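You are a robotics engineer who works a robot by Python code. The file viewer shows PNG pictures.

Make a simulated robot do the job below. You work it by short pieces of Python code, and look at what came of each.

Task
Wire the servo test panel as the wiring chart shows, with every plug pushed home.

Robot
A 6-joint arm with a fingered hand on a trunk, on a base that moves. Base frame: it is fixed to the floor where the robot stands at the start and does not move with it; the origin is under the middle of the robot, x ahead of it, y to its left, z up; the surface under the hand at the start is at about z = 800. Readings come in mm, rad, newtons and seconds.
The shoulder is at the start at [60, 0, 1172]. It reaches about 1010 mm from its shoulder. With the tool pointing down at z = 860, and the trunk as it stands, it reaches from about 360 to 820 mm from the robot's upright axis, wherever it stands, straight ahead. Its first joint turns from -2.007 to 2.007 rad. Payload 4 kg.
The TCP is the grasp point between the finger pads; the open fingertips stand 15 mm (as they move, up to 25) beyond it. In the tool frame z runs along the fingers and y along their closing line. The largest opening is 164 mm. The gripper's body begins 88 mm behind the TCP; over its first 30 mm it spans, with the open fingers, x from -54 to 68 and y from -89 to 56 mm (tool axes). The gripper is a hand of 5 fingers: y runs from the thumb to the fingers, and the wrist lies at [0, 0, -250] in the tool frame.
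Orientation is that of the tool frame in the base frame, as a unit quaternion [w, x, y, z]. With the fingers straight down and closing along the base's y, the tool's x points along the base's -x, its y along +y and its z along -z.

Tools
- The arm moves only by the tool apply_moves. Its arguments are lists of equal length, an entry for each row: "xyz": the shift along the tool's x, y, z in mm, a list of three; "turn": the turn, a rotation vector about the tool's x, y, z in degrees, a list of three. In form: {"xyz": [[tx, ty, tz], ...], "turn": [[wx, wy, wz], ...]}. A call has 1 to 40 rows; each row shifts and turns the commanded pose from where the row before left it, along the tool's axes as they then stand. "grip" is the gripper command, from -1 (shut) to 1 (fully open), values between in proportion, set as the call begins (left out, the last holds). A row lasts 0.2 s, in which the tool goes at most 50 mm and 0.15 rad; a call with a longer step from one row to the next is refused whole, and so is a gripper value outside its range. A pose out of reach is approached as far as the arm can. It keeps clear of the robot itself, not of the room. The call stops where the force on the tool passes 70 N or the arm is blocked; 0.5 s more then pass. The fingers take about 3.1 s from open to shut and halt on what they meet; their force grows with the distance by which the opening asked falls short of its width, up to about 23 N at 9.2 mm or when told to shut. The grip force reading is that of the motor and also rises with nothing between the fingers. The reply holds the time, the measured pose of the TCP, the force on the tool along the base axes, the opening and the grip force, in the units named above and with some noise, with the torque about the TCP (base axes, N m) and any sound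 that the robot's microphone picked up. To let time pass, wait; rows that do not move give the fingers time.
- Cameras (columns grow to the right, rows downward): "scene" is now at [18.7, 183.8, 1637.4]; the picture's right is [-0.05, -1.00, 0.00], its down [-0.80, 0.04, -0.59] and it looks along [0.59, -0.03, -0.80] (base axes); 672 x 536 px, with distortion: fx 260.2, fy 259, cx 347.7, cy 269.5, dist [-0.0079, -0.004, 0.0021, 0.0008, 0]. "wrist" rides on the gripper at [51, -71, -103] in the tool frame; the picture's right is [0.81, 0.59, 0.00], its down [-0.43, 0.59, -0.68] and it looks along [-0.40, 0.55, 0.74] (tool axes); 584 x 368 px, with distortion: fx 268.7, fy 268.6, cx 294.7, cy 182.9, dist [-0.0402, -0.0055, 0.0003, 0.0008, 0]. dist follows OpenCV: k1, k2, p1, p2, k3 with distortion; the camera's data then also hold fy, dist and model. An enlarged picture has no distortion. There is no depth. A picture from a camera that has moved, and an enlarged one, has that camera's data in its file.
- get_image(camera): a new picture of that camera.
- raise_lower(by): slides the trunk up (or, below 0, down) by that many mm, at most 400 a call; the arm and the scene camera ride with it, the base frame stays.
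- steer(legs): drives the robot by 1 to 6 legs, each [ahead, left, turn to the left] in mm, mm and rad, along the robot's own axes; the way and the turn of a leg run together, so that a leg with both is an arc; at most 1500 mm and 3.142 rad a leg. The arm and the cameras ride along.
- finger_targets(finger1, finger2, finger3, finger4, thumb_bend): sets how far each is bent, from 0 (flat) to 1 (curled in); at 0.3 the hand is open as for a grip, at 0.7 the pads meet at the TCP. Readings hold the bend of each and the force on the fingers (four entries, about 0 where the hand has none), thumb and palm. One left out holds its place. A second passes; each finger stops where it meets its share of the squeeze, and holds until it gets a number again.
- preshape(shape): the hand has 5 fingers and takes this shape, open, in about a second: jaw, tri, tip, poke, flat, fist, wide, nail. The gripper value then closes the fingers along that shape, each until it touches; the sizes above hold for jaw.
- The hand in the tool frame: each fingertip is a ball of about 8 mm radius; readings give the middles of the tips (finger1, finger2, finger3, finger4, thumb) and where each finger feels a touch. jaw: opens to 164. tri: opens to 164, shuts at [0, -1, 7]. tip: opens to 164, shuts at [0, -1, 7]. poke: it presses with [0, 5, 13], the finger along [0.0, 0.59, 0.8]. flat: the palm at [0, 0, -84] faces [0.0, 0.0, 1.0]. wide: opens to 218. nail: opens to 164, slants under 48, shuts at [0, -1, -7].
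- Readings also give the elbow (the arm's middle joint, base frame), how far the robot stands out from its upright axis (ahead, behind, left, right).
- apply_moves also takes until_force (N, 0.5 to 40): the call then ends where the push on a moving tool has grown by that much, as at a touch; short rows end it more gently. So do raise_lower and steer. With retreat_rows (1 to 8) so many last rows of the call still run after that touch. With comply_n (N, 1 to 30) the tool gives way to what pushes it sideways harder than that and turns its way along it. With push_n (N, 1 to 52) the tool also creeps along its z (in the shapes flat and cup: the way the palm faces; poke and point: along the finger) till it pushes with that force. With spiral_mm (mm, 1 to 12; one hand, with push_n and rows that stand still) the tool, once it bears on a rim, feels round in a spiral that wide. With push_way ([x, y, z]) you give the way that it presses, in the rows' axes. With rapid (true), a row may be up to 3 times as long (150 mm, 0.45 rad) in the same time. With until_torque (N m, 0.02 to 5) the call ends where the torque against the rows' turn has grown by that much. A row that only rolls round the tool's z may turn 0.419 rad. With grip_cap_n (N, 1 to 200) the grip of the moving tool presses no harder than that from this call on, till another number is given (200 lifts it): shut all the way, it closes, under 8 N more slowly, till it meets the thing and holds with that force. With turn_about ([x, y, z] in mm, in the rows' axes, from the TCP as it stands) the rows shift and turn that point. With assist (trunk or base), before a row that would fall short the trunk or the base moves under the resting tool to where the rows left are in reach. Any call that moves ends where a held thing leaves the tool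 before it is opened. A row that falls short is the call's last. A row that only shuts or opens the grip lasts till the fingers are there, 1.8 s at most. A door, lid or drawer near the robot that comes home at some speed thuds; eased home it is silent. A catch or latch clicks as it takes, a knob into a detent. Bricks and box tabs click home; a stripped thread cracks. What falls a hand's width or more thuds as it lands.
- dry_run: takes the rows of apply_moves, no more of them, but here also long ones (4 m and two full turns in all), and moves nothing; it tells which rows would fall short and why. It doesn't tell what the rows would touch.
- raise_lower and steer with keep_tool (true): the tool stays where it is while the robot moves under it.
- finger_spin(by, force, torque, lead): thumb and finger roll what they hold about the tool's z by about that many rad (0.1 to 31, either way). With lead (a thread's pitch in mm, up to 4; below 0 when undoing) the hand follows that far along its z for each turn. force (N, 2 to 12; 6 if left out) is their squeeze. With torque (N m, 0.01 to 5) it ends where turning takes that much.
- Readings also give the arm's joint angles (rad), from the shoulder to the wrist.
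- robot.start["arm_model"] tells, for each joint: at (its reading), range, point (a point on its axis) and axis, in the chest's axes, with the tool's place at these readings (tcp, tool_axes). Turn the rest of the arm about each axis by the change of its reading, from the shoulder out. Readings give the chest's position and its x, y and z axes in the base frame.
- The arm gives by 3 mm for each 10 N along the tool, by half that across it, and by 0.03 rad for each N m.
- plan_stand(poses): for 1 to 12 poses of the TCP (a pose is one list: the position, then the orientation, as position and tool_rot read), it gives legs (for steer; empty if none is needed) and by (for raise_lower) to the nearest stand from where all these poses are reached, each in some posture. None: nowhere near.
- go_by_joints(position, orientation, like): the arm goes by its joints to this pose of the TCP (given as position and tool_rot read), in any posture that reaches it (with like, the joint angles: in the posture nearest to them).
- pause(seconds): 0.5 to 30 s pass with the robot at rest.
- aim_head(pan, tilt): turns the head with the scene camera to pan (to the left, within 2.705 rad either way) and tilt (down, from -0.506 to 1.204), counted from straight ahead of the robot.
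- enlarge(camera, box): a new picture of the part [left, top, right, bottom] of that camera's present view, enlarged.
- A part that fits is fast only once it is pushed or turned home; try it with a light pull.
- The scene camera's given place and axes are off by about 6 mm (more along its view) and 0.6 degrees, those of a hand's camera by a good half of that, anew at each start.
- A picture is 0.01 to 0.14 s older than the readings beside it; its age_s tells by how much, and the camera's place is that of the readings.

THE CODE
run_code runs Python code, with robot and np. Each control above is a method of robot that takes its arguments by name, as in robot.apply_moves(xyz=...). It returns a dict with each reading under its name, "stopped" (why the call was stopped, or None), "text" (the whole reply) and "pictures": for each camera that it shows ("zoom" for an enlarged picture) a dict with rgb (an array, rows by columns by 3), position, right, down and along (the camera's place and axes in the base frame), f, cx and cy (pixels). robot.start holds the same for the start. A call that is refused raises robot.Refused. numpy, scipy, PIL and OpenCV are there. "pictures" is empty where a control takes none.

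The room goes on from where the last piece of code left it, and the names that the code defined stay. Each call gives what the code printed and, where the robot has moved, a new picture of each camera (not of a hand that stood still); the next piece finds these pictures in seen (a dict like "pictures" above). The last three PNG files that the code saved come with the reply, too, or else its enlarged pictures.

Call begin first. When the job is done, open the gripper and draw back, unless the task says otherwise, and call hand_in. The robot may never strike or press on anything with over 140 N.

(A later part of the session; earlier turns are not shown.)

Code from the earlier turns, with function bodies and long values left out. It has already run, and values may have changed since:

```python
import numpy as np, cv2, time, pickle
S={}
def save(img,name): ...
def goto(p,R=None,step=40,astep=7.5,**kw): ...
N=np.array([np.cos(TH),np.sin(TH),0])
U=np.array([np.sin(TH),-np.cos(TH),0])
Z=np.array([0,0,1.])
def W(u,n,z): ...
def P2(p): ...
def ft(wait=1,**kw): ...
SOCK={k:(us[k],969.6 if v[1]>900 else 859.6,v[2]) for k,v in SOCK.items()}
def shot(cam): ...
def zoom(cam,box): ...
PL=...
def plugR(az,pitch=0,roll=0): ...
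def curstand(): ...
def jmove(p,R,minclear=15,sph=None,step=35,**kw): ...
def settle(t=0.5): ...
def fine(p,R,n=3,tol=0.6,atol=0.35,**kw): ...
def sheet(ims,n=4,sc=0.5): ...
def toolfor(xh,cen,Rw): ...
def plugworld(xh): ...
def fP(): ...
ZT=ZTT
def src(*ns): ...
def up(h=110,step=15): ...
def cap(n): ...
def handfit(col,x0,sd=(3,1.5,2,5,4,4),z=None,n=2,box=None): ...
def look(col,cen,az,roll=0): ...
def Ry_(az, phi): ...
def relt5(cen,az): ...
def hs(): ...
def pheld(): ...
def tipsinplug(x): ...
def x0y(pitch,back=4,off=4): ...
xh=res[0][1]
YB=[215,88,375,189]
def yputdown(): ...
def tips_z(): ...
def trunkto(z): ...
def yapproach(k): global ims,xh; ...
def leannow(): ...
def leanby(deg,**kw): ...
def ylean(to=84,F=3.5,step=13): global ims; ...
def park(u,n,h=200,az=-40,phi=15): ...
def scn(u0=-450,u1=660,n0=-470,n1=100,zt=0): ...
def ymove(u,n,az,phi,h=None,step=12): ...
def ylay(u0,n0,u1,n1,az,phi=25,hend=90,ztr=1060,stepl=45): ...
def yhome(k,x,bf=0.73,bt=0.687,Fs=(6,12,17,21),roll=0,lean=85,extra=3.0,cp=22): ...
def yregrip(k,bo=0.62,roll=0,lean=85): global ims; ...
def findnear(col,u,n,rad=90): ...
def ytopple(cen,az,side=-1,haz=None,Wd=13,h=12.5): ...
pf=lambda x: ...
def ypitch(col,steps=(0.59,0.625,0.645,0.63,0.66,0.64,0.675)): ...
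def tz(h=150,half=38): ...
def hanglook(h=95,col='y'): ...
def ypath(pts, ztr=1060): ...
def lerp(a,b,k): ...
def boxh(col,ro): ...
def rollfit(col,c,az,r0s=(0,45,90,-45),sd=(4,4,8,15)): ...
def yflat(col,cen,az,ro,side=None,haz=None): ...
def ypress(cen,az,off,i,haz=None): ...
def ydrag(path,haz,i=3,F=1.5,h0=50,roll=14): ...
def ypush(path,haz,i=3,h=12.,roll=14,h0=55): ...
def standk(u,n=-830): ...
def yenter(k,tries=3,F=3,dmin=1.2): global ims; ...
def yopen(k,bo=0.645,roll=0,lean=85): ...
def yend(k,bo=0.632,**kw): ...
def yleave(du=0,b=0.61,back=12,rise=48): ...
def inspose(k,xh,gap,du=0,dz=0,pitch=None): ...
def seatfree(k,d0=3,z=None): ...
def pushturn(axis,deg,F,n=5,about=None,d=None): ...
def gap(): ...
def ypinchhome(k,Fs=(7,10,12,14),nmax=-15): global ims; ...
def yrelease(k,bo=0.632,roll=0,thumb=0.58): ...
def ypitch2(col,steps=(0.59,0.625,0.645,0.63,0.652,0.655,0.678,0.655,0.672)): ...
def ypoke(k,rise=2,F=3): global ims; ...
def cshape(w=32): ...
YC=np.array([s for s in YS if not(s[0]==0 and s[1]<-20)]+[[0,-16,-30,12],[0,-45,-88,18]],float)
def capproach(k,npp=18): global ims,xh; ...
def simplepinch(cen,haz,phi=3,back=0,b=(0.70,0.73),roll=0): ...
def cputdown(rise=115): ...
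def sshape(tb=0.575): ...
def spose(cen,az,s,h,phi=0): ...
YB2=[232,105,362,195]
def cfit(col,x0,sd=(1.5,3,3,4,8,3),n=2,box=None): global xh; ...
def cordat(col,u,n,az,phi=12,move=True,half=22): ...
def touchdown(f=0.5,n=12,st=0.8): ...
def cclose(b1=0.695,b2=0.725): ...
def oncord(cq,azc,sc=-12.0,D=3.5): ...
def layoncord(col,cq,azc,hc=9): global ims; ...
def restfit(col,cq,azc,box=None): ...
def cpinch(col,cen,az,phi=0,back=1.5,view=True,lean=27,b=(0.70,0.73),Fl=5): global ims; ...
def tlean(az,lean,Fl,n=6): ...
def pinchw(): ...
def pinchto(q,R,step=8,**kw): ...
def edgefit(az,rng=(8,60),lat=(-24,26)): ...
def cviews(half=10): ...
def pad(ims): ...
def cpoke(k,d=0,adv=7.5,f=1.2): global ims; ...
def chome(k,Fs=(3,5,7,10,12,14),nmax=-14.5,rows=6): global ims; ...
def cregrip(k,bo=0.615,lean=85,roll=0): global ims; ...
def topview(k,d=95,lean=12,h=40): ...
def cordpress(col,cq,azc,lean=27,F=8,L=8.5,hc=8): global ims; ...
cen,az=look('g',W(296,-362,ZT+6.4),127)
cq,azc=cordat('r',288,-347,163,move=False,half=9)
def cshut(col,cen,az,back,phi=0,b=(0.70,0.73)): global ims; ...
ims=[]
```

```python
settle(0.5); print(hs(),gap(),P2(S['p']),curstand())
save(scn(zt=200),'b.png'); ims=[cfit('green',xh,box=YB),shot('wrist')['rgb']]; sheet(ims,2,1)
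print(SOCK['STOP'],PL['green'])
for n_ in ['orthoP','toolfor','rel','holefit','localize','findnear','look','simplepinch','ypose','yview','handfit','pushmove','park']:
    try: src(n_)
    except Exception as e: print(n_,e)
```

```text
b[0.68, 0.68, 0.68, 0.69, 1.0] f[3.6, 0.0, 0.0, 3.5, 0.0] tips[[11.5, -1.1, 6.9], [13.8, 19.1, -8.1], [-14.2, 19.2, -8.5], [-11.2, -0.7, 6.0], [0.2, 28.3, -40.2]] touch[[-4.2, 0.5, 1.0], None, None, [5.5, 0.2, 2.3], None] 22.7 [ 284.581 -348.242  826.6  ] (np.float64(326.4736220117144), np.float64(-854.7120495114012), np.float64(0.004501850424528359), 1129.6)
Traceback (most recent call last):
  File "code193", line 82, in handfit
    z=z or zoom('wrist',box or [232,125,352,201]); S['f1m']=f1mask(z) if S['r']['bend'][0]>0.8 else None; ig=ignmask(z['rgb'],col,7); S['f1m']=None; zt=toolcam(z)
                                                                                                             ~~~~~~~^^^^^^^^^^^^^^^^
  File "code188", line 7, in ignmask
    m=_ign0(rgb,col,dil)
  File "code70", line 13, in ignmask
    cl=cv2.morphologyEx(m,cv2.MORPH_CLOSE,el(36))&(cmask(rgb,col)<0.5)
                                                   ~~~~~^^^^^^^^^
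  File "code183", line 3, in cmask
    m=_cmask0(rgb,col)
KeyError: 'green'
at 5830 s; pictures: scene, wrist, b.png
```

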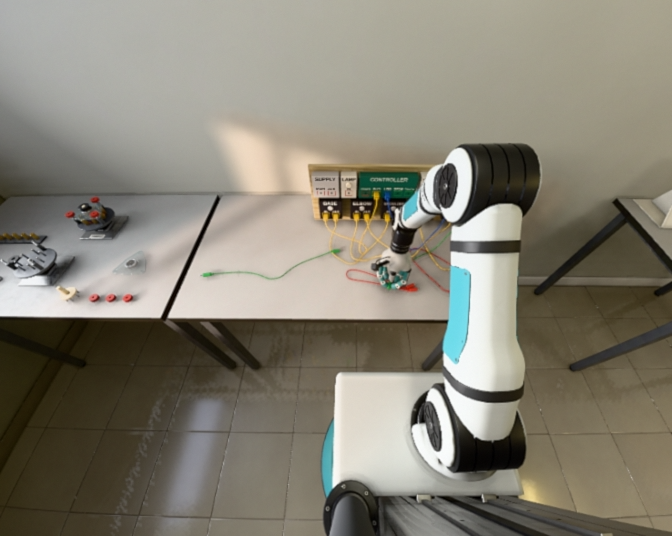

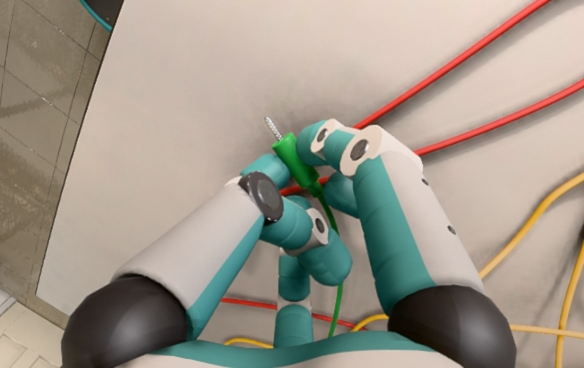

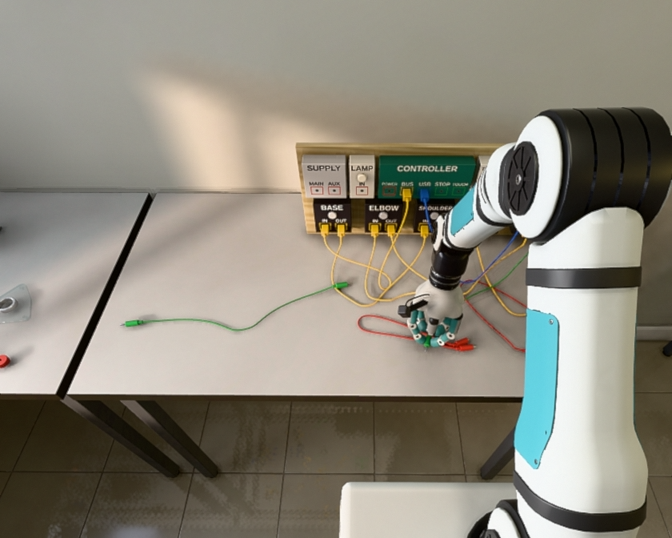

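```python
print(SOCK['STOP'],PL)
col=SOCK['STOP'][2]
ims=[cfit(col,xh,box=YB)]; sheet(ims,1,1)
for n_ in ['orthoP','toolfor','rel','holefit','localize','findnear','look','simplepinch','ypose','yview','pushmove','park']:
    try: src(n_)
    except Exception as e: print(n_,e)
```

```text
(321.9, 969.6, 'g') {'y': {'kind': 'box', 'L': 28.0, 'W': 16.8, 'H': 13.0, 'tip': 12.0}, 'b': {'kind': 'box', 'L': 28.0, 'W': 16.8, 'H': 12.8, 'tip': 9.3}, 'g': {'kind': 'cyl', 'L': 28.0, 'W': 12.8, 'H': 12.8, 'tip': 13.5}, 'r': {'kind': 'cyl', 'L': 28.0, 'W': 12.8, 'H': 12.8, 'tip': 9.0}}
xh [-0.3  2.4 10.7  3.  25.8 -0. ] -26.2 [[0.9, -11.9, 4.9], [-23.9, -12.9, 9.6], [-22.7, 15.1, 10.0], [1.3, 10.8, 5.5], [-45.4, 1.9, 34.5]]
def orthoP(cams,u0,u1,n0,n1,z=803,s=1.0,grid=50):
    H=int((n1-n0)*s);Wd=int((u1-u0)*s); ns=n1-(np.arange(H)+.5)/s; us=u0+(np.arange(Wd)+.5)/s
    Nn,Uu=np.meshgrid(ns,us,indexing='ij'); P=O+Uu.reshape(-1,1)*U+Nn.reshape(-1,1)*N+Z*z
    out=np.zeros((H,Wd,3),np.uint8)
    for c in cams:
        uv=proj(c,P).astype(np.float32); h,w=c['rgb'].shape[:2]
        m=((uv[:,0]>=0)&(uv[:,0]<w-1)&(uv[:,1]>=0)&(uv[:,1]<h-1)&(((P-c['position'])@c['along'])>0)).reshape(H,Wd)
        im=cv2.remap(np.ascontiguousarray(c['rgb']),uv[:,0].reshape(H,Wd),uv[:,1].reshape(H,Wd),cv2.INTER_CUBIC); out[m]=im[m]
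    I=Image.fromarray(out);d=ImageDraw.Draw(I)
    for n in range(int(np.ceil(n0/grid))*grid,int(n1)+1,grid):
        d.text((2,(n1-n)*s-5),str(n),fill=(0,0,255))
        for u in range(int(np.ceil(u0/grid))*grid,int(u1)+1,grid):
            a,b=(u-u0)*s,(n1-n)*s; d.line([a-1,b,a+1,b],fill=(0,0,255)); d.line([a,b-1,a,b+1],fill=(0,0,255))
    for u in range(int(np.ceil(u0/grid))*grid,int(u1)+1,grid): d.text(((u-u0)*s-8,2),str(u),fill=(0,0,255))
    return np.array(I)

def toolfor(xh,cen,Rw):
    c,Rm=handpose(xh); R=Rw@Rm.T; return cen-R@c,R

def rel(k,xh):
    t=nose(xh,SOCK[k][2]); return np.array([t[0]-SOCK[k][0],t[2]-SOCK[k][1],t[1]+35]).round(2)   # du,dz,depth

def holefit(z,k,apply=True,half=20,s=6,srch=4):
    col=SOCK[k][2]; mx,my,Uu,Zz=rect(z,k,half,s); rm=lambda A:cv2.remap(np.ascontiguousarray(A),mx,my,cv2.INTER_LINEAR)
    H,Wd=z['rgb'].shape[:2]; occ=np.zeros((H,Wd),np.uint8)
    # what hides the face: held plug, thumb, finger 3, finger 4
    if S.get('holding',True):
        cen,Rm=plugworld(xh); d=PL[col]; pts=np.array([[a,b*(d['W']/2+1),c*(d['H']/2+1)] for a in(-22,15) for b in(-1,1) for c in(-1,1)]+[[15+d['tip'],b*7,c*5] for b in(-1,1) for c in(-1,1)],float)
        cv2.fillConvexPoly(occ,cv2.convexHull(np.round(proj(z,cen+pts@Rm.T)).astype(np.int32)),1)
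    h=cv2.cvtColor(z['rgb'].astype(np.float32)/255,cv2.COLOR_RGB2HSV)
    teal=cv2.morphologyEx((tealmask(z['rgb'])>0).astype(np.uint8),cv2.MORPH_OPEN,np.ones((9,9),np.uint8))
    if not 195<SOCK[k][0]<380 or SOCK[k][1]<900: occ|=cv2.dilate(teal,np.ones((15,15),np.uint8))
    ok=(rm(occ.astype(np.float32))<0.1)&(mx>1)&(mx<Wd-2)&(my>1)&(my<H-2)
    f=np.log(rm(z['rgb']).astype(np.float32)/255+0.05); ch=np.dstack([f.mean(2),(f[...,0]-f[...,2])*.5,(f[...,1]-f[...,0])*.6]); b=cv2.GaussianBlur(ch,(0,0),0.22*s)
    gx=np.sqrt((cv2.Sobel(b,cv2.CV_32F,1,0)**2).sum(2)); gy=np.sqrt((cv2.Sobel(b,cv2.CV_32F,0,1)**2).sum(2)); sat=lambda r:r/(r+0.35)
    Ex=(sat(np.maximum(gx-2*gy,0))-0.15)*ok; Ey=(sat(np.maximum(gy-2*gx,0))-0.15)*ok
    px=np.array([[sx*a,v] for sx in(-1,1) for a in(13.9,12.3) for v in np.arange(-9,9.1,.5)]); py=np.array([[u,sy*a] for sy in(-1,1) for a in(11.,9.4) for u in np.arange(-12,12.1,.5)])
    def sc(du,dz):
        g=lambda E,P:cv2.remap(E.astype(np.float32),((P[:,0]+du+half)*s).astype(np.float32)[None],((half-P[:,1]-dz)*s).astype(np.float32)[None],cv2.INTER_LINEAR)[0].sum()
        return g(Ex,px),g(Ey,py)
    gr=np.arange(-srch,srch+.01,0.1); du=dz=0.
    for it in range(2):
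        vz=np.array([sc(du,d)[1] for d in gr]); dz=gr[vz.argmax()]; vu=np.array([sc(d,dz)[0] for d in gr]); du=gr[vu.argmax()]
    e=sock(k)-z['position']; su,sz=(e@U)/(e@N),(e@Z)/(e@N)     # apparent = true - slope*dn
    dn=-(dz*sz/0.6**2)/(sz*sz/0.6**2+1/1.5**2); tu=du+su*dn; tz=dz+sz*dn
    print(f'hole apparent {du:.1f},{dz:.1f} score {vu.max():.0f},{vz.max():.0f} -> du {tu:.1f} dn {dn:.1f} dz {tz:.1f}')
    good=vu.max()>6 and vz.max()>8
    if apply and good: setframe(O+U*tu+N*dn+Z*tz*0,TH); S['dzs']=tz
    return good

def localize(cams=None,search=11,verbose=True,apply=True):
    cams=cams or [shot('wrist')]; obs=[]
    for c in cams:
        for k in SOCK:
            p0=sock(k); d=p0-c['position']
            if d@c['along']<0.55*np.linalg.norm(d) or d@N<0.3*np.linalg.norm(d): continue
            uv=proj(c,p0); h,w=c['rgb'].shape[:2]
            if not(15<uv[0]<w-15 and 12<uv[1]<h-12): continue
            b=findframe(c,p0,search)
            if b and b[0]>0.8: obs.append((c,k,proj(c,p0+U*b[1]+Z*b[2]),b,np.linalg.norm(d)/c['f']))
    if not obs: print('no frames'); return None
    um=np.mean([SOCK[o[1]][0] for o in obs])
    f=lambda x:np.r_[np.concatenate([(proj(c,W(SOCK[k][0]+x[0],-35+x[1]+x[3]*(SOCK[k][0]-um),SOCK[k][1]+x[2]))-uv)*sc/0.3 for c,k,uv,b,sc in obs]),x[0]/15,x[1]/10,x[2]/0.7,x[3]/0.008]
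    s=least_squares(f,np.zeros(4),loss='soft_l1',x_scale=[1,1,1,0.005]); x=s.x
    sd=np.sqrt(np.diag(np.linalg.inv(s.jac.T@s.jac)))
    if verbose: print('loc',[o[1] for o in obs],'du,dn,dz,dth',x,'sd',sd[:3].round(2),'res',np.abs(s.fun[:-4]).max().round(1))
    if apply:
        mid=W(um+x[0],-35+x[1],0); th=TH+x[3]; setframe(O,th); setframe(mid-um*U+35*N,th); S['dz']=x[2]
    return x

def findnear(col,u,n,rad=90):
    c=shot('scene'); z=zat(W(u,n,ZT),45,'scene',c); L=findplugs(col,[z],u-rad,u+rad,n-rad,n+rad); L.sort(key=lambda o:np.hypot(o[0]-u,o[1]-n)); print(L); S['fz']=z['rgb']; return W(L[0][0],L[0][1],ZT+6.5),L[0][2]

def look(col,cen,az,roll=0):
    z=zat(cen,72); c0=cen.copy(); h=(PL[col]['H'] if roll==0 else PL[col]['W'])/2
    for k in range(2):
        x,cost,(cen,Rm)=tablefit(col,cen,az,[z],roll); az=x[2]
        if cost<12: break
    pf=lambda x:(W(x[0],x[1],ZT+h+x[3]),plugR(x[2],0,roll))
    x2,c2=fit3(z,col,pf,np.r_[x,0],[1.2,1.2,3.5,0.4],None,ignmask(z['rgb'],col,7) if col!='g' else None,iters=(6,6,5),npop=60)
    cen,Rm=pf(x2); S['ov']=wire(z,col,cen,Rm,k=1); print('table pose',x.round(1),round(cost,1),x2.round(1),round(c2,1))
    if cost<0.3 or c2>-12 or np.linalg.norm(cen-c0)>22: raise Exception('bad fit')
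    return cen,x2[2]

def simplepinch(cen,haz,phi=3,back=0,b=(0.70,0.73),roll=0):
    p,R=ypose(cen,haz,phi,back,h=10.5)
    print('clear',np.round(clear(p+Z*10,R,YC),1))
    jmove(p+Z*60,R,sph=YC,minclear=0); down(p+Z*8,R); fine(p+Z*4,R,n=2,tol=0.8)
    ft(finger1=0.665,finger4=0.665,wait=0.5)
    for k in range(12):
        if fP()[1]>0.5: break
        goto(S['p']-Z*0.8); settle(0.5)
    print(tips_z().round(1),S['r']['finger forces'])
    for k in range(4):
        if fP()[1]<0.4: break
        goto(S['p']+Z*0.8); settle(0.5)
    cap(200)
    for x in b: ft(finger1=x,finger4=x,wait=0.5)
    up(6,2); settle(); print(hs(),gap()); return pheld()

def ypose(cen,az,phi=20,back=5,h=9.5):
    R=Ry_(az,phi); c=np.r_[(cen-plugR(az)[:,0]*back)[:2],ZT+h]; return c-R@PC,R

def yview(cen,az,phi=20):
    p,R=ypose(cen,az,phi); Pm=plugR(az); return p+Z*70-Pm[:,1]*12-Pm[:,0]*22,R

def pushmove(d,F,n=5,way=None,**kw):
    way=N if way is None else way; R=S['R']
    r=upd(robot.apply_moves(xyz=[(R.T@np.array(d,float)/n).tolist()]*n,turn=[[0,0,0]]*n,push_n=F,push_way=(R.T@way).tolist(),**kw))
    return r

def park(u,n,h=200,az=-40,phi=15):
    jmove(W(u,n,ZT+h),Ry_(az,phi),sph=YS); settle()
at 5830 s; pictures: a.png
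```

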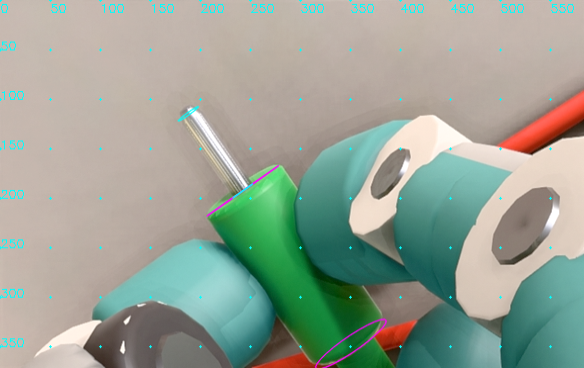

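```python
cap(200)
ft(finger1=0.73,finger4=0.73,wait=0.6); print(hs(),gap())
print(P2(pinchw()), S['r']['joint angles'])
```

```text
b[0.68, 0.68, 0.68, 0.66, 1.0] f[5.7, 0.1, 0.0, 5.7, 0.1] tips[[11.4, -2.6, 6.8], [13.8, 19.1, -8.1], [-14.2, 19.2, -8.5], [-11.9, -8.5, 9.1], [0.2, 27.9, -39.9]] touch[[-5.3, -0.9, 1.7], None, None, [5.5, 2.3, -0.3], None] 23.3
[ 282.691 -355.467  820.412] [-0.047, 0.672, 0.0, 1.868, 0.122, 0.86, 0.236]
at 5832 s; pictures: scene, wrist
```

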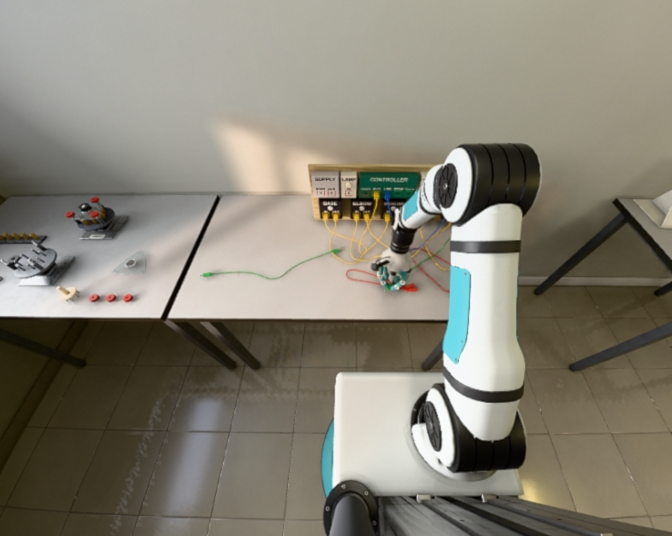

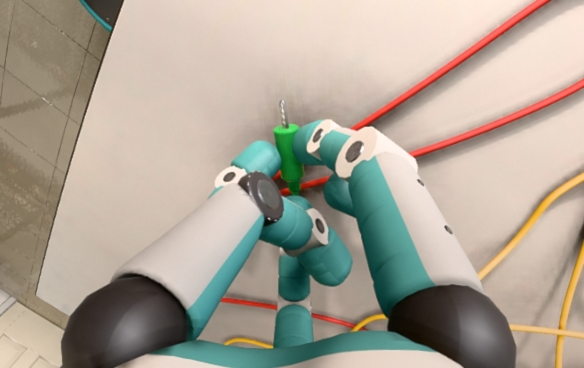

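```python
x0=x0y(28,0,4); x0[3]=-20
ims=[cfit(col,x0,sd=(2,3,2,8,8,3),box=YB,n=3)]; sheet(ims,1,1)
c,Rm=plugworld(xh); print(P2(c), np.degrees(np.arctan2(-Rm[:,0]@U,Rm[:,0]@N)), np.degrees(np.arcsin(Rm[2,0])))
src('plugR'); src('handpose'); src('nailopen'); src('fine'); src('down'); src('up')
```

```text
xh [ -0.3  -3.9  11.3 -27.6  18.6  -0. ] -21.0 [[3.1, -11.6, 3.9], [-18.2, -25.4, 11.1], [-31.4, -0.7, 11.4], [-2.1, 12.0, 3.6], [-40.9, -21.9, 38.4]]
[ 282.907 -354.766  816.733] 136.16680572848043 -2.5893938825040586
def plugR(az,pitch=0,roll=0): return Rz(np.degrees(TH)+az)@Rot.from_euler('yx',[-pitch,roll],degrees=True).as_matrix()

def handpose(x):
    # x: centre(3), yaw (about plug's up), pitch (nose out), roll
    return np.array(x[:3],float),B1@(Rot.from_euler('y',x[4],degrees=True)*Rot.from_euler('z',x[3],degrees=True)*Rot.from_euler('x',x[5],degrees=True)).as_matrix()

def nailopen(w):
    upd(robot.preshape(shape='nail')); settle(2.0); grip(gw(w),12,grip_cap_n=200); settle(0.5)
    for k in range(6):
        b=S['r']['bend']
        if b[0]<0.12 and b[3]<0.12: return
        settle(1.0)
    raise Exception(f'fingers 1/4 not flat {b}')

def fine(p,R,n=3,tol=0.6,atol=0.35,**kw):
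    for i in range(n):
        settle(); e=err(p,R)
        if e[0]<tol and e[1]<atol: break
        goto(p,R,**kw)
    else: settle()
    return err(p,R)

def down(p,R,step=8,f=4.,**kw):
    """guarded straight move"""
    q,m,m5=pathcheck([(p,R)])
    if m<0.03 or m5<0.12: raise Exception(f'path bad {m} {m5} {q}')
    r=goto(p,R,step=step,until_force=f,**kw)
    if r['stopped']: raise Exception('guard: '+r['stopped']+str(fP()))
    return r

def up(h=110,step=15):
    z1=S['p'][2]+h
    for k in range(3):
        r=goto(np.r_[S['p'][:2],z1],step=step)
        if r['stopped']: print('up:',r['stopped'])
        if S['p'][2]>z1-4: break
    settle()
at 5832 s; pictures: a.png
```

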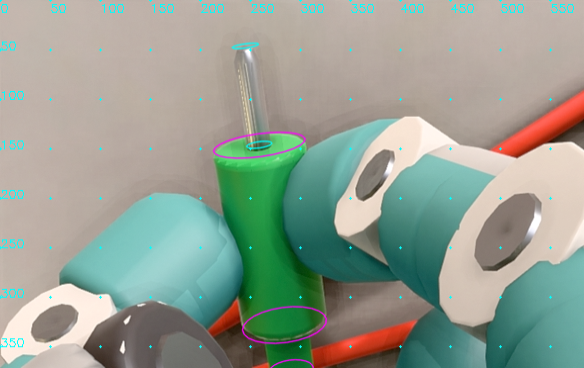

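```python
for (u,n,az) in [(320,-390,170),(380,-415,180),(445,-425,190)]:
    r=pinchto(W(u,n,ZT+27),Ry_(az,15),step=8); settle(0.5); print(r['stopped'],P2(pinchw()).round(),fP(),S['r']['finger forces'],gap(),S['r']['joint angles'][6])
    if not pheld(): break
ims=[cfit(col,xh,sd=(2,3,2,8,8,3),box=YB,n=2)]; sheet(ims,1,1)
```

```text
None [ 323. -390.  829.] [ 0.1 -0.2  0.2] [5.7, 0.1, 0.0, 5.8, 0.2, 0.1] 22.9 0.12
None [ 380. -415.  826.] [ 0.2 -0.  -0.1] [5.7, 0.0, 0.1, 5.7, 0.0, 0.1] 22.9 -0.068
None [ 443. -425.  826.] [-0.  -0.1  0.2] [5.7, 0.0, 0.0, 5.5, 0.0, 0.0] 22.9 -0.286
xh [ -0.7  -3.3  12.5 -26.7  17.7  -0. ] -29.2 [[3.3, -11.9, 5.2], [-18.2, -25.3, 12.8], [-30.9, -0.4, 13.2], [-1.7, 11.2, 4.9], [-41.3, -22.1, 40.8]]
at 5841 s; pictures: scene, wrist, a.png
```

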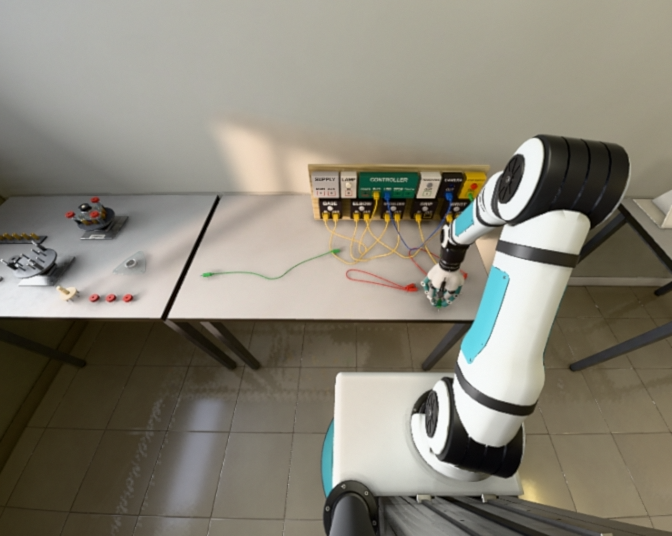

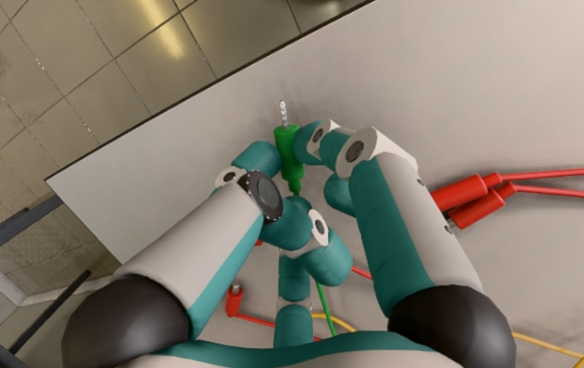

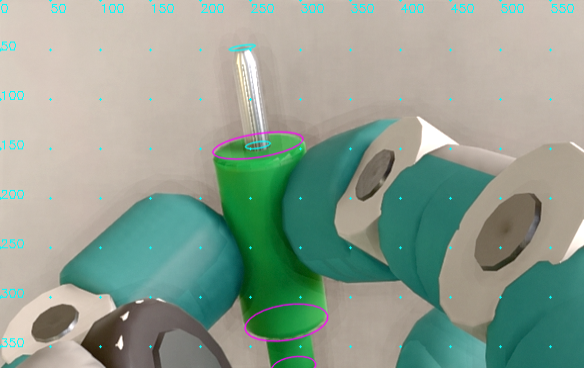

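```python
r=pinchto(W(455,-418,ZT+24),Ry_(192,15),step=6); settle(0.5)
cputdown(rise=60)
cen=W(455,-418,ZT+6.5); az=165
ims=[shot('wrist')['rgb']]
cshape(32) if False else None
print(hs())
try:
    cen,az=look(col,cen,az); ims.append(S['ov']); print(P2(cen),az)
except Exception as e: print(e); ims.append(S['ov'])
sheet(ims,2,1)
```

```text
b[0.64, 0.68, 0.68, 0.64, 1.0] f[0.1, 0.0, 0.0, 0.0, 0.0] tips[[18.8, -6.8, 7.4], [13.8, 19.1, -8.1], [-14.2, 19.2, -8.5], [-18.6, -6.5, 6.8], [0.3, 28.9, -39.4]] touch[None, None, None, None, None]
table pose [ 453.5 -417.1  145.4] 271.5 [ 451.4 -415.3  161.4   -0.1] 2.0
bad fit
at 5849 s; pictures: scene, wrist, a.png
```

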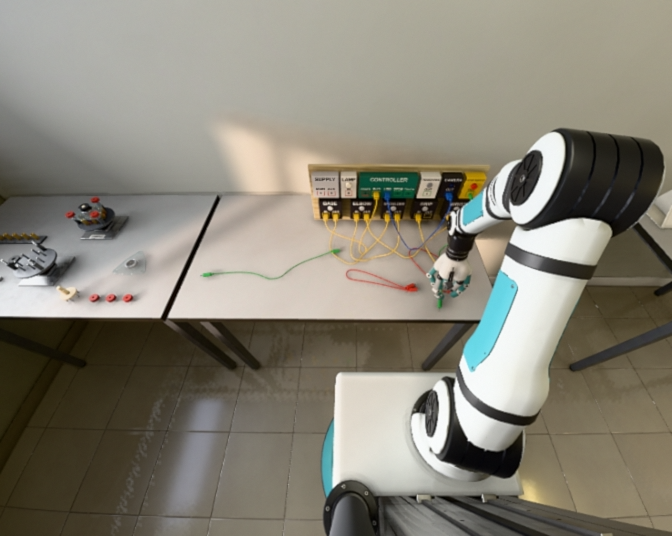

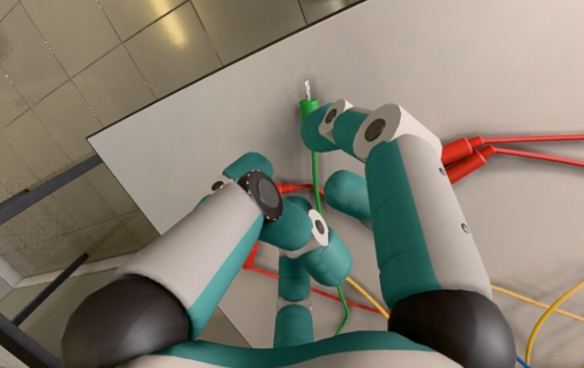

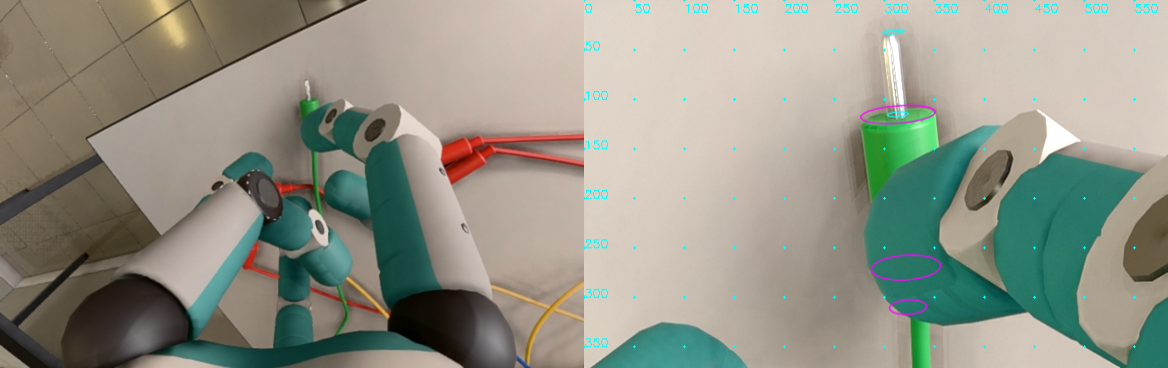

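```python
ims=[]; ok=cpinch(col,W(451.4,-415.3,ZT+6.5),161.4,back=2.5,lean=0); print(ok); sheet(ims,2,1)
```

```text
table pose [ 450.2 -413.4  164.9] 22.7 [ 450.  -413.7  164.6   -0.1] -48.7
down [[-4.1, -16.3, 9.1], [-3.8, 14.9, 9.7]] [3.2, 0.0, 0.0, 0.5, 0.0, 0.0] [-0.5  2.6  0.2]
shut [[-5.5, -12.3, 8.9], [-4.8, 12.0, 9.7]] [-1.2 10.9 -1.9] [10.1, 0.0, 0.0, 9.9, 0.0, 0.1] 24.4
shut [[-5.6, -13.1, 8.6], [-4.9, 11.3, 9.4]] [-0.9  8.9 -2.2] [8.5, 0.1, 0.1, 8.5, 0.0, 0.0] 24.4
xh [-0.3 -8.2 12.9  1.1  1.4  0. ] -26.5 [[-6.1, -12.2, 3.1], [-28.1, -13.6, 20.3], [-27.7, 14.4, 20.7], [-5.0, 12.2, 3.7], [-37.5, -0.2, 52.4]]
b[0.67, 0.68, 0.68, 0.67, 1.0] f[3.8, 0.1, 0.0, 3.7, 0.0] tips[[11.8, -2.0, 7.7], [13.8, 19.1, -8.1], [-14.2, 19.2, -8.5], [-11.5, -2.0, 7.6], [0.8, 29.4, -40.2]] touch[[-5.3, -0.3, 1.9], None, None, [5.9, 0.4, 2.8], None] 23.3
xh [ 0.1 -7.7 11.7  2.3  3.5  0. ] -27.2 [[-6.5, -11.4, 3.7], [-28.5, -12.5, 18.1], [-27.5, 15.5, 18.5], [-5.5, 11.9, 3.8], [-40.3, 1.0, 49.5]]
True
at 5870 s; pictures: scene, wrist, a.png
```

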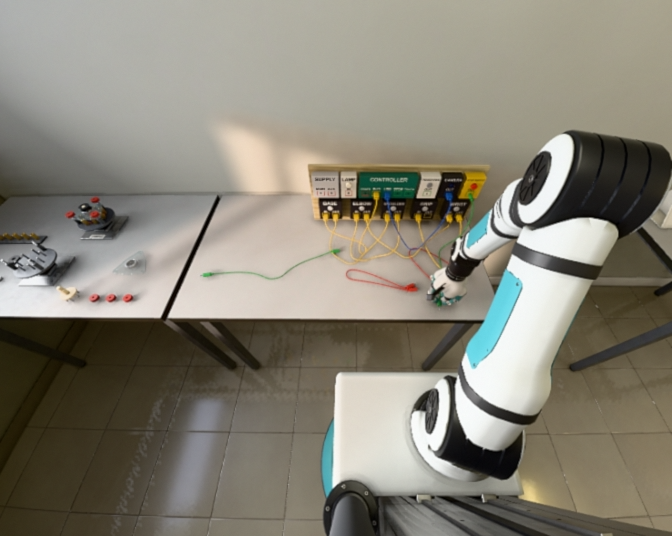

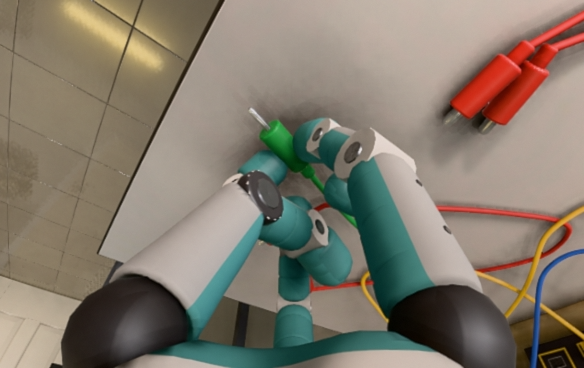

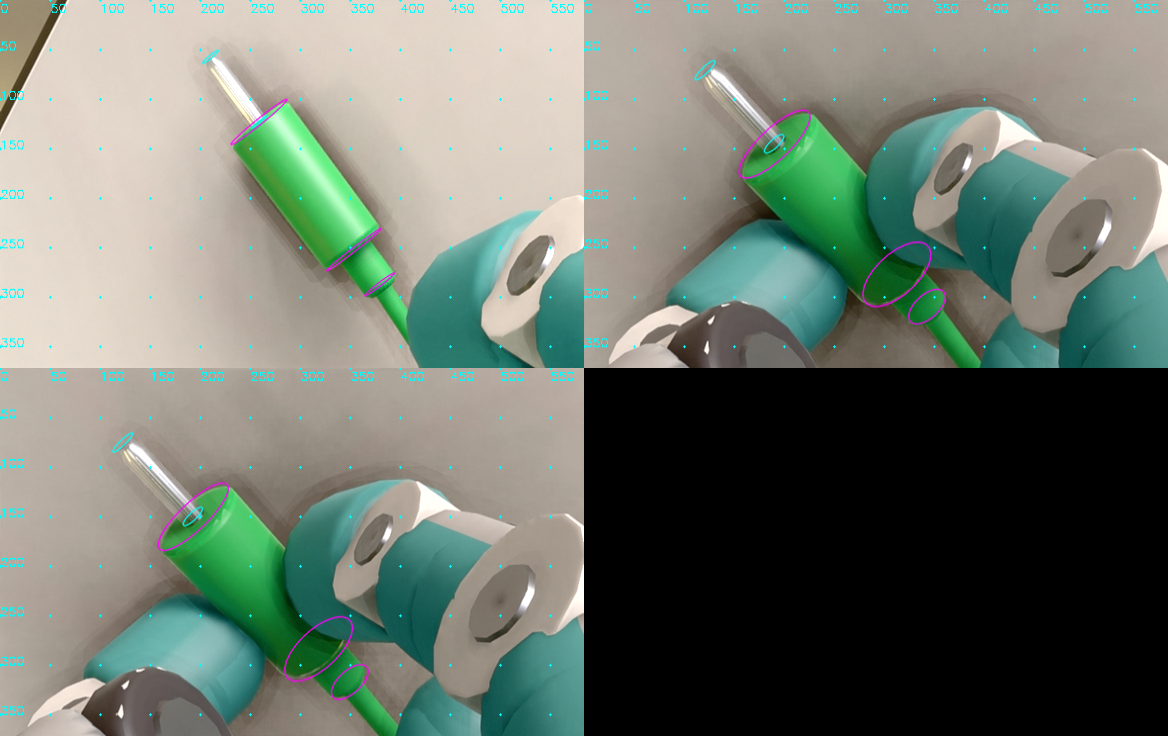

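```python
goto(S['p']-Z*5,step=2); settle(0.5); touchdown(0.6,10,0.6); print(tips_z().round(1),fP(),hs())
ft(finger1=0.73,finger4=0.73,wait=0.6); print(tips_z().round(1),fP(),hs(),gap())
up(9,3); print(hs(),gap())
ims=[cfit(col,xh,sd=(1.5,2,2,4,6,3),box=YB)]; sheet(ims,1,1)
```

```text
[ 9.9 25.7 26.3 10.2 57.7] [0.5 1.2 0.2] b[0.67, 0.68, 0.68, 0.67, 1.0] f[4.6, 0.0, 0.1, 4.6, 0.1] tips[[11.8, -2.0, 7.7], [13.8, 19.1, -8.1], [-14.2, 19.2, -8.5], [-11.5, -2.0, 7.6], [0.0, 28.7, -39.9]] touch[[-6.5, 0.0, 2.3], None, None, [6.3, 0.0, 2.2], None]
[11.6 26.3 26.8 10.7 58.4] [-0.3  0.8  0.2] b[0.68, 0.68, 0.68, 0.67, 1.0] f[6.8, 0.0, 0.0, 6.8, 0.1] tips[[11.3, -1.8, 6.5], [13.8, 19.1, -8.1], [-14.2, 19.2, -8.5], [-11.5, -2.0, 7.6], [0.1, 29.1, -40.1]] touch[[-5.9, -0.6, 3.0], None, None, [4.4, 0.6, 2.6], None] 22.8
b[0.68, 0.68, 0.68, 0.67, 1.0] f[6.5, 0.0, 0.0, 6.4, 0.1] tips[[11.3, -1.8, 6.5], [13.8, 19.1, -8.1], [-14.2, 19.2, -8.5], [-11.5, -2.0, 7.6], [0.3, 27.5, -40.0]] touch[[-4.9, -0.1, 3.7], None, None, [5.2, 0.1, 2.9], None] 22.8
xh [-0.  -7.2 11.3  2.2  3.1  0. ] -26.6 [[-6.1, -11.1, 4.5], [-27.8, -12.8, 18.0], [-26.9, 15.2, 18.4], [-5.0, 11.7, 3.4], [-37.4, 1.1, 49.4]]
at 5878 s; pictures: scene, wrist, a.png
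```

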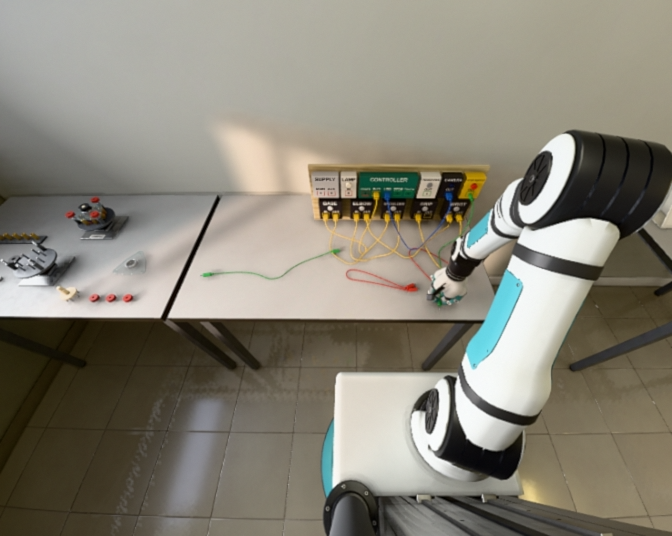

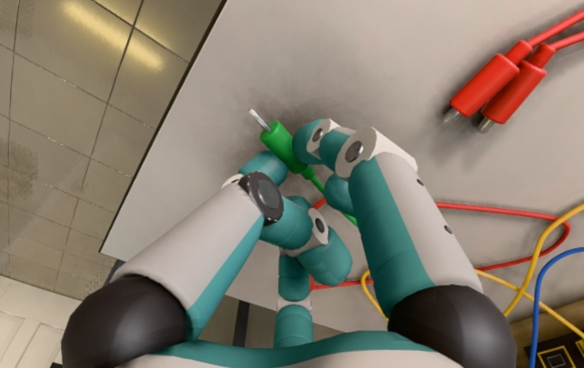

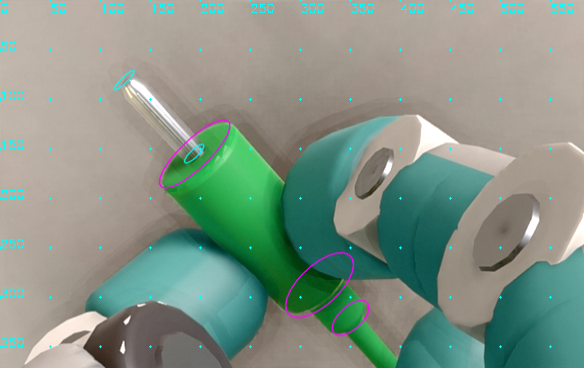

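```python
r=pinchto(W(480,-445,ZT+22),Ry_(178,14),step=6); settle(0.6); print(r['stopped'],P2(pinchw()).round(1),fP(),S['r']['finger forces'],gap())
E,aze=edgefit(178); ims=[S['ov'],cfit(col,xh,sd=(1.5,2,2,4,6,3),box=YB)]; sheet(ims,2,1)
```

```text
None [ 479.1 -445.8  821.7] [ 0.2 -0.4  0. ] [6.3, 0.0, 0.0, 6.5, 0.0, 0.0] 22.8
edge [ 478.3 -469.1  799.7] az 179.9 22 23
xh [-0.6 -6.9 12.3  0.9  2.   0. ] -31.3 [[-5.5, -11.8, 5.6], [-27.0, -13.9, 19.5], [-26.6, 14.1, 19.9], [-4.9, 11.0, 4.5], [-37.3, -0.3, 51.3]]
at 5881 s; pictures: scene, wrist, a.png
```

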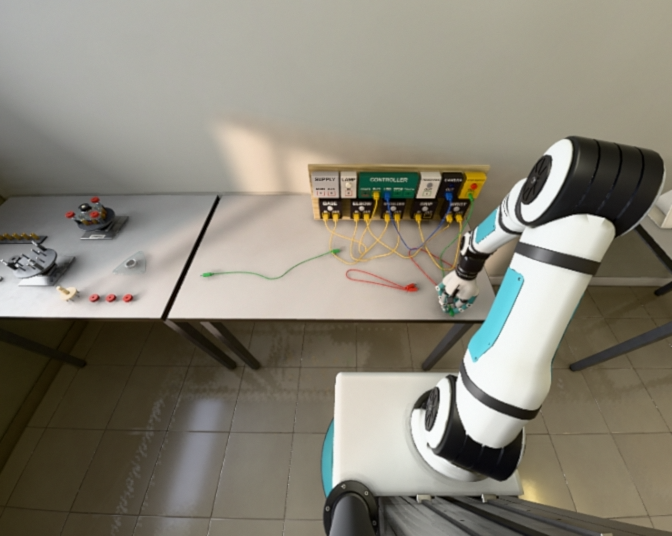

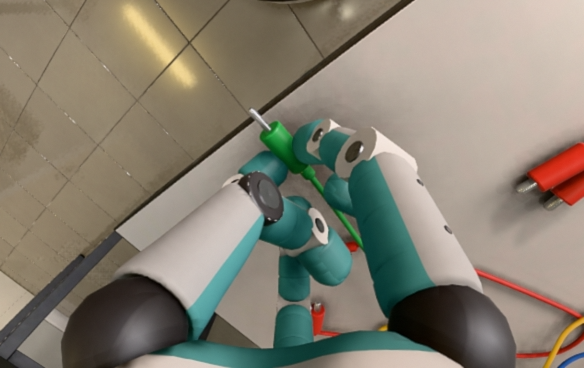

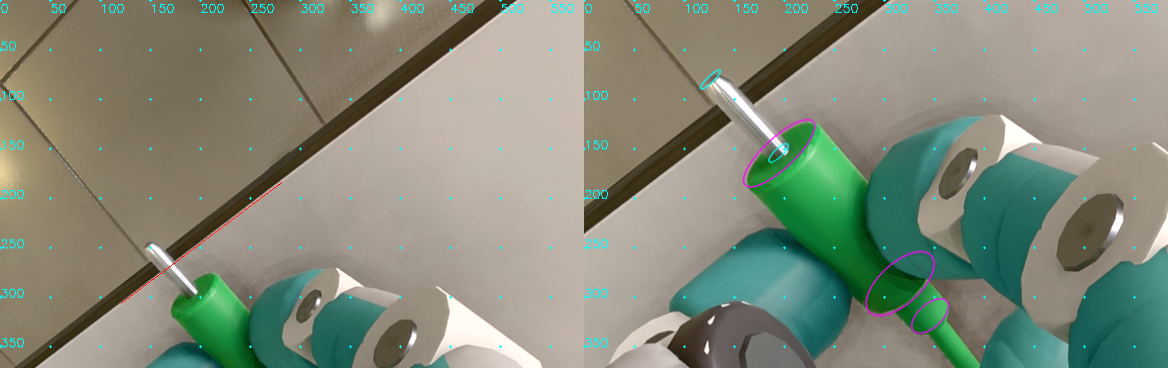

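```python
def edgego(E,aze,d=7.0,lean=12):
    a=plugR(aze)[:,0]; R=Ry_(aze-xh[3],lean); q=E+a*d
    pinchto(q+Z*18,R,step=5); settle(0.5); pinchto(q+Z*14,R,step=2); settle(0.5); pinchto(q+Z*13,R,step=2); settle(0.5)
    S['ep']=(E,a,q,R); print('at',round((pinchw()-E)@a,1),round(pinchw()[2]-ZT,1),fP(),gap())
def edgelower(h0,h1,Fm=11):
    E,a,q,R=S['ep']
    for h in np.arange(h0,h1-0.01,-1.0):
        e=(q-pinchw())@a
        r=goto(S['p']-Z*1.0+a*np.clip(e*0.4,-0.5,0.5),R); settle(0.5); hh=pinchw()[2]-ZT
        print(round((pinchw()-E)@a,1),round(hh,1),fP(),S['r']['finger forces'][:4],gap())
        if fP()[1]>Fm or hh<h1 or not pheld(): break
edgego(E,aze); edgelower(13,7.5)
ims=[cfit(col,x0y(25,5,3),sd=(1.5,2,2,4,10,3),box=YB)]; sheet(ims,1,1)
```

```text
at 8.7 13.1 [-0.  -0.1 -0.1] 22.8
8.2 12.0 [0.1 0.3 0.1] [6.3, 0.0, 0.0, 6.4] 22.8
7.2 11.2 [0.1 0.3 0. ] [6.6, 0.0, 0.0, 6.7] 22.8
7.3 11.8 [ 0.3  2.  -0.1] [6.9, 0.0, 0.1, 7.7] 22.8
8.4 10.4 [-0.3  3.8 -0.2] [8.2, 0.1, 0.1, 7.5] 22.8
8.7 9.9 [ 0.   4.4 -1.4] [8.3, 0.0, 0.0, 8.3] 22.3
7.4 9.2 [-0.2  5.4 -2. ] [8.7, 0.0, 0.0, 8.4] 22.3
xh [-0.4 -8.  12.3  2.  12.6 -0. ] -32.3 [[-6.5, -11.1, 4.1], [-31.3, -13.1, 14.1], [-30.5, 14.9, 14.4], [-6.1, 11.2, 3.3], [-47.4, 1.1, 43.2]]
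at 5891 s; pictures: scene, wrist, a.png
```

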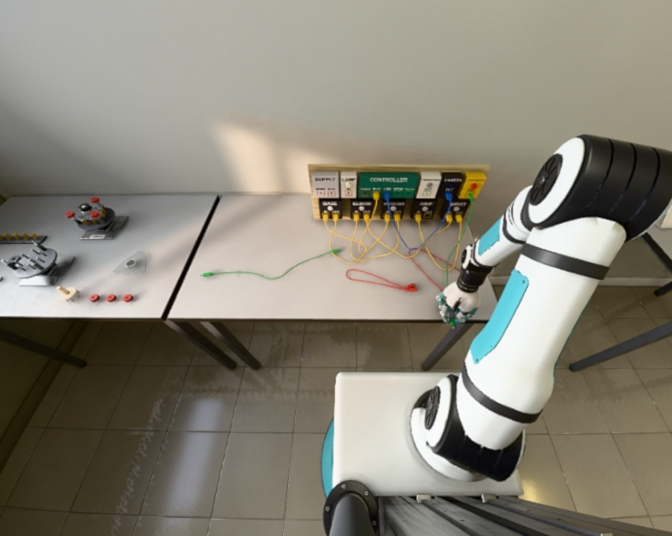

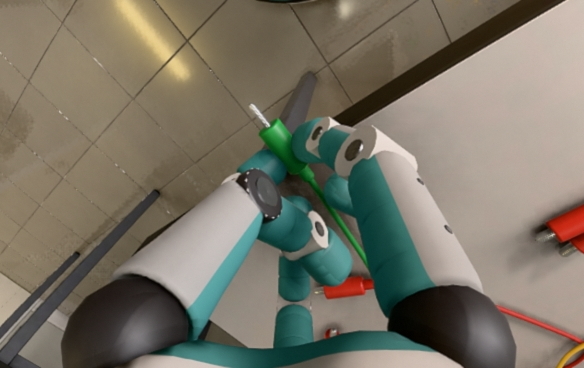

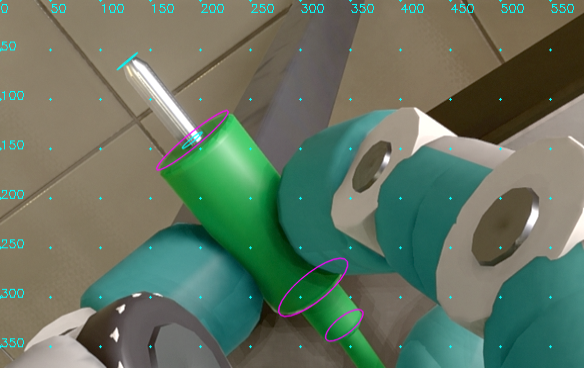

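```python
edgelower(9,5.5)
ims=[cfit(col,x0y(25,6,3),sd=(1.5,2,2,4,10,3),box=YB)]; sheet(ims,1,1); print(hs())
```

```text
6.1 10.1 [ 0.2  6.3 -1.7] [9.0, 0.0, 0.0, 9.2] 22.3
7.3 9.5 [-1.2  8.2 -1.3] [10.1, 0.0, 0.1, 9.2] 22.2
7.5 6.7 [ 0.4  8.4 -2. ] [9.3, 0.0, 0.1, 9.4] 22.7
8.4 6.9 [-0.   2.4 -2.3] [6.6, 0.0, 0.0, 6.3] 16.2
xh [-1.4 -5.6 15.9  3.5 25.6 -0. ] -15.4 [[-6.7, -8.6, 8.2], [-33.5, -13.2, 11.0], [-32.1, 14.8, 11.3], [-6.7, 7.6, 8.0], [-54.4, 2.1, 35.5]]
b[0.7, 0.68, 0.68, 0.69, 1.0] f[6.6, 0.0, 0.0, 6.3, 0.0] tips[[7.6, -3.6, 5.8], [13.8, 19.1, -8.1], [-14.2, 19.2, -8.5], [-8.6, -2.6, 5.6], [-0.2, 28.1, -39.6]] touch[[-1.2, 2.1, 1.5], None, None, [1.8, 0.6, 1.6], None]
at 5895 s; pictures: scene, wrist, a.png
```

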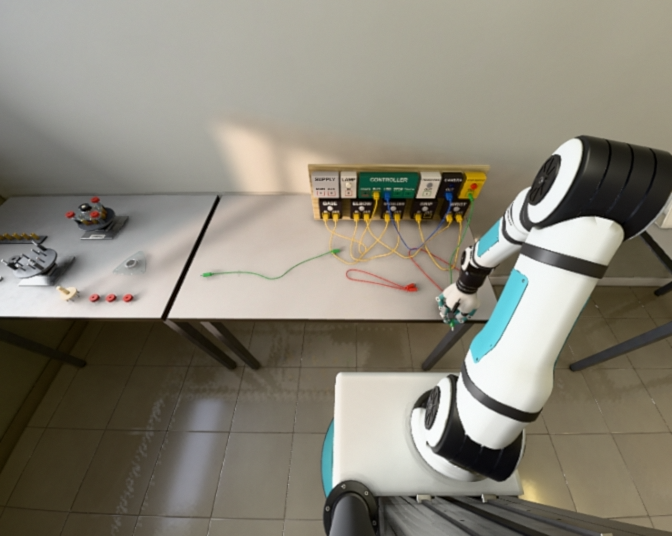

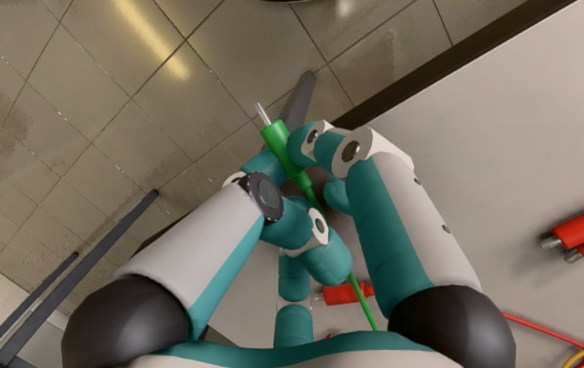

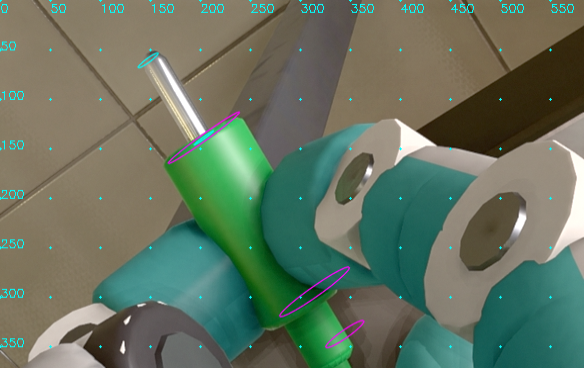

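```python
z=zoom('wrist',YB); res=[]
for p_,o_,b_ in [(40,0,5),(45,-4,3),(35,4,6),(30,8,6)]:
    x,c=handfit(col,x0y(p_,b_,o_),sd=(2,3,3,5,10,3),z=z,n=2); print(x.round(1),round(c,1),tipsinplug(x)[::3]); res.append((c,x,S['ov']))
res.sort(key=lambda t:t[0]); xh=res[0][1]; sheet([res[0][2],z['rgb']],2,1); print(hs(),fP())
```

```text
[-1.7 -5.4 16.3  4.4 28.9 -0. ] -14.8 [[-7.3, -8.7, 8.3], [-7.0, 7.5, 8.0]]
[  1.6 -11.    2.   -0.3  38.6   0. ] -2.2 [[-3.4, -6.0, -7.6], [-4.4, 10.2, -8.0]]
[-1.7 -5.8 16.   3.5 27.3 -0. ] -16.2 [[-7.2, -8.9, 8.1], [-7.2, 7.3, 7.8]]
[-1.7 -5.7 16.   3.6 27.5 -0. ] -16.9 [[-7.2, -8.9, 8.1], [-7.2, 7.3, 7.8]]
b[0.7, 0.68, 0.68, 0.69, 1.0] f[6.6, 0.0, 0.0, 6.3, 0.0] tips[[7.6, -3.6, 5.8], [13.8, 19.1, -8.1], [-14.2, 19.2, -8.5], [-8.6, -2.6, 5.6], [-0.2, 28.1, -39.6]] touch[[-1.2, 2.1, 1.5], None, None, [1.8, 0.6, 1.6], None] [-0.   2.4 -2.3]
at 5895 s; pictures: a.png
```

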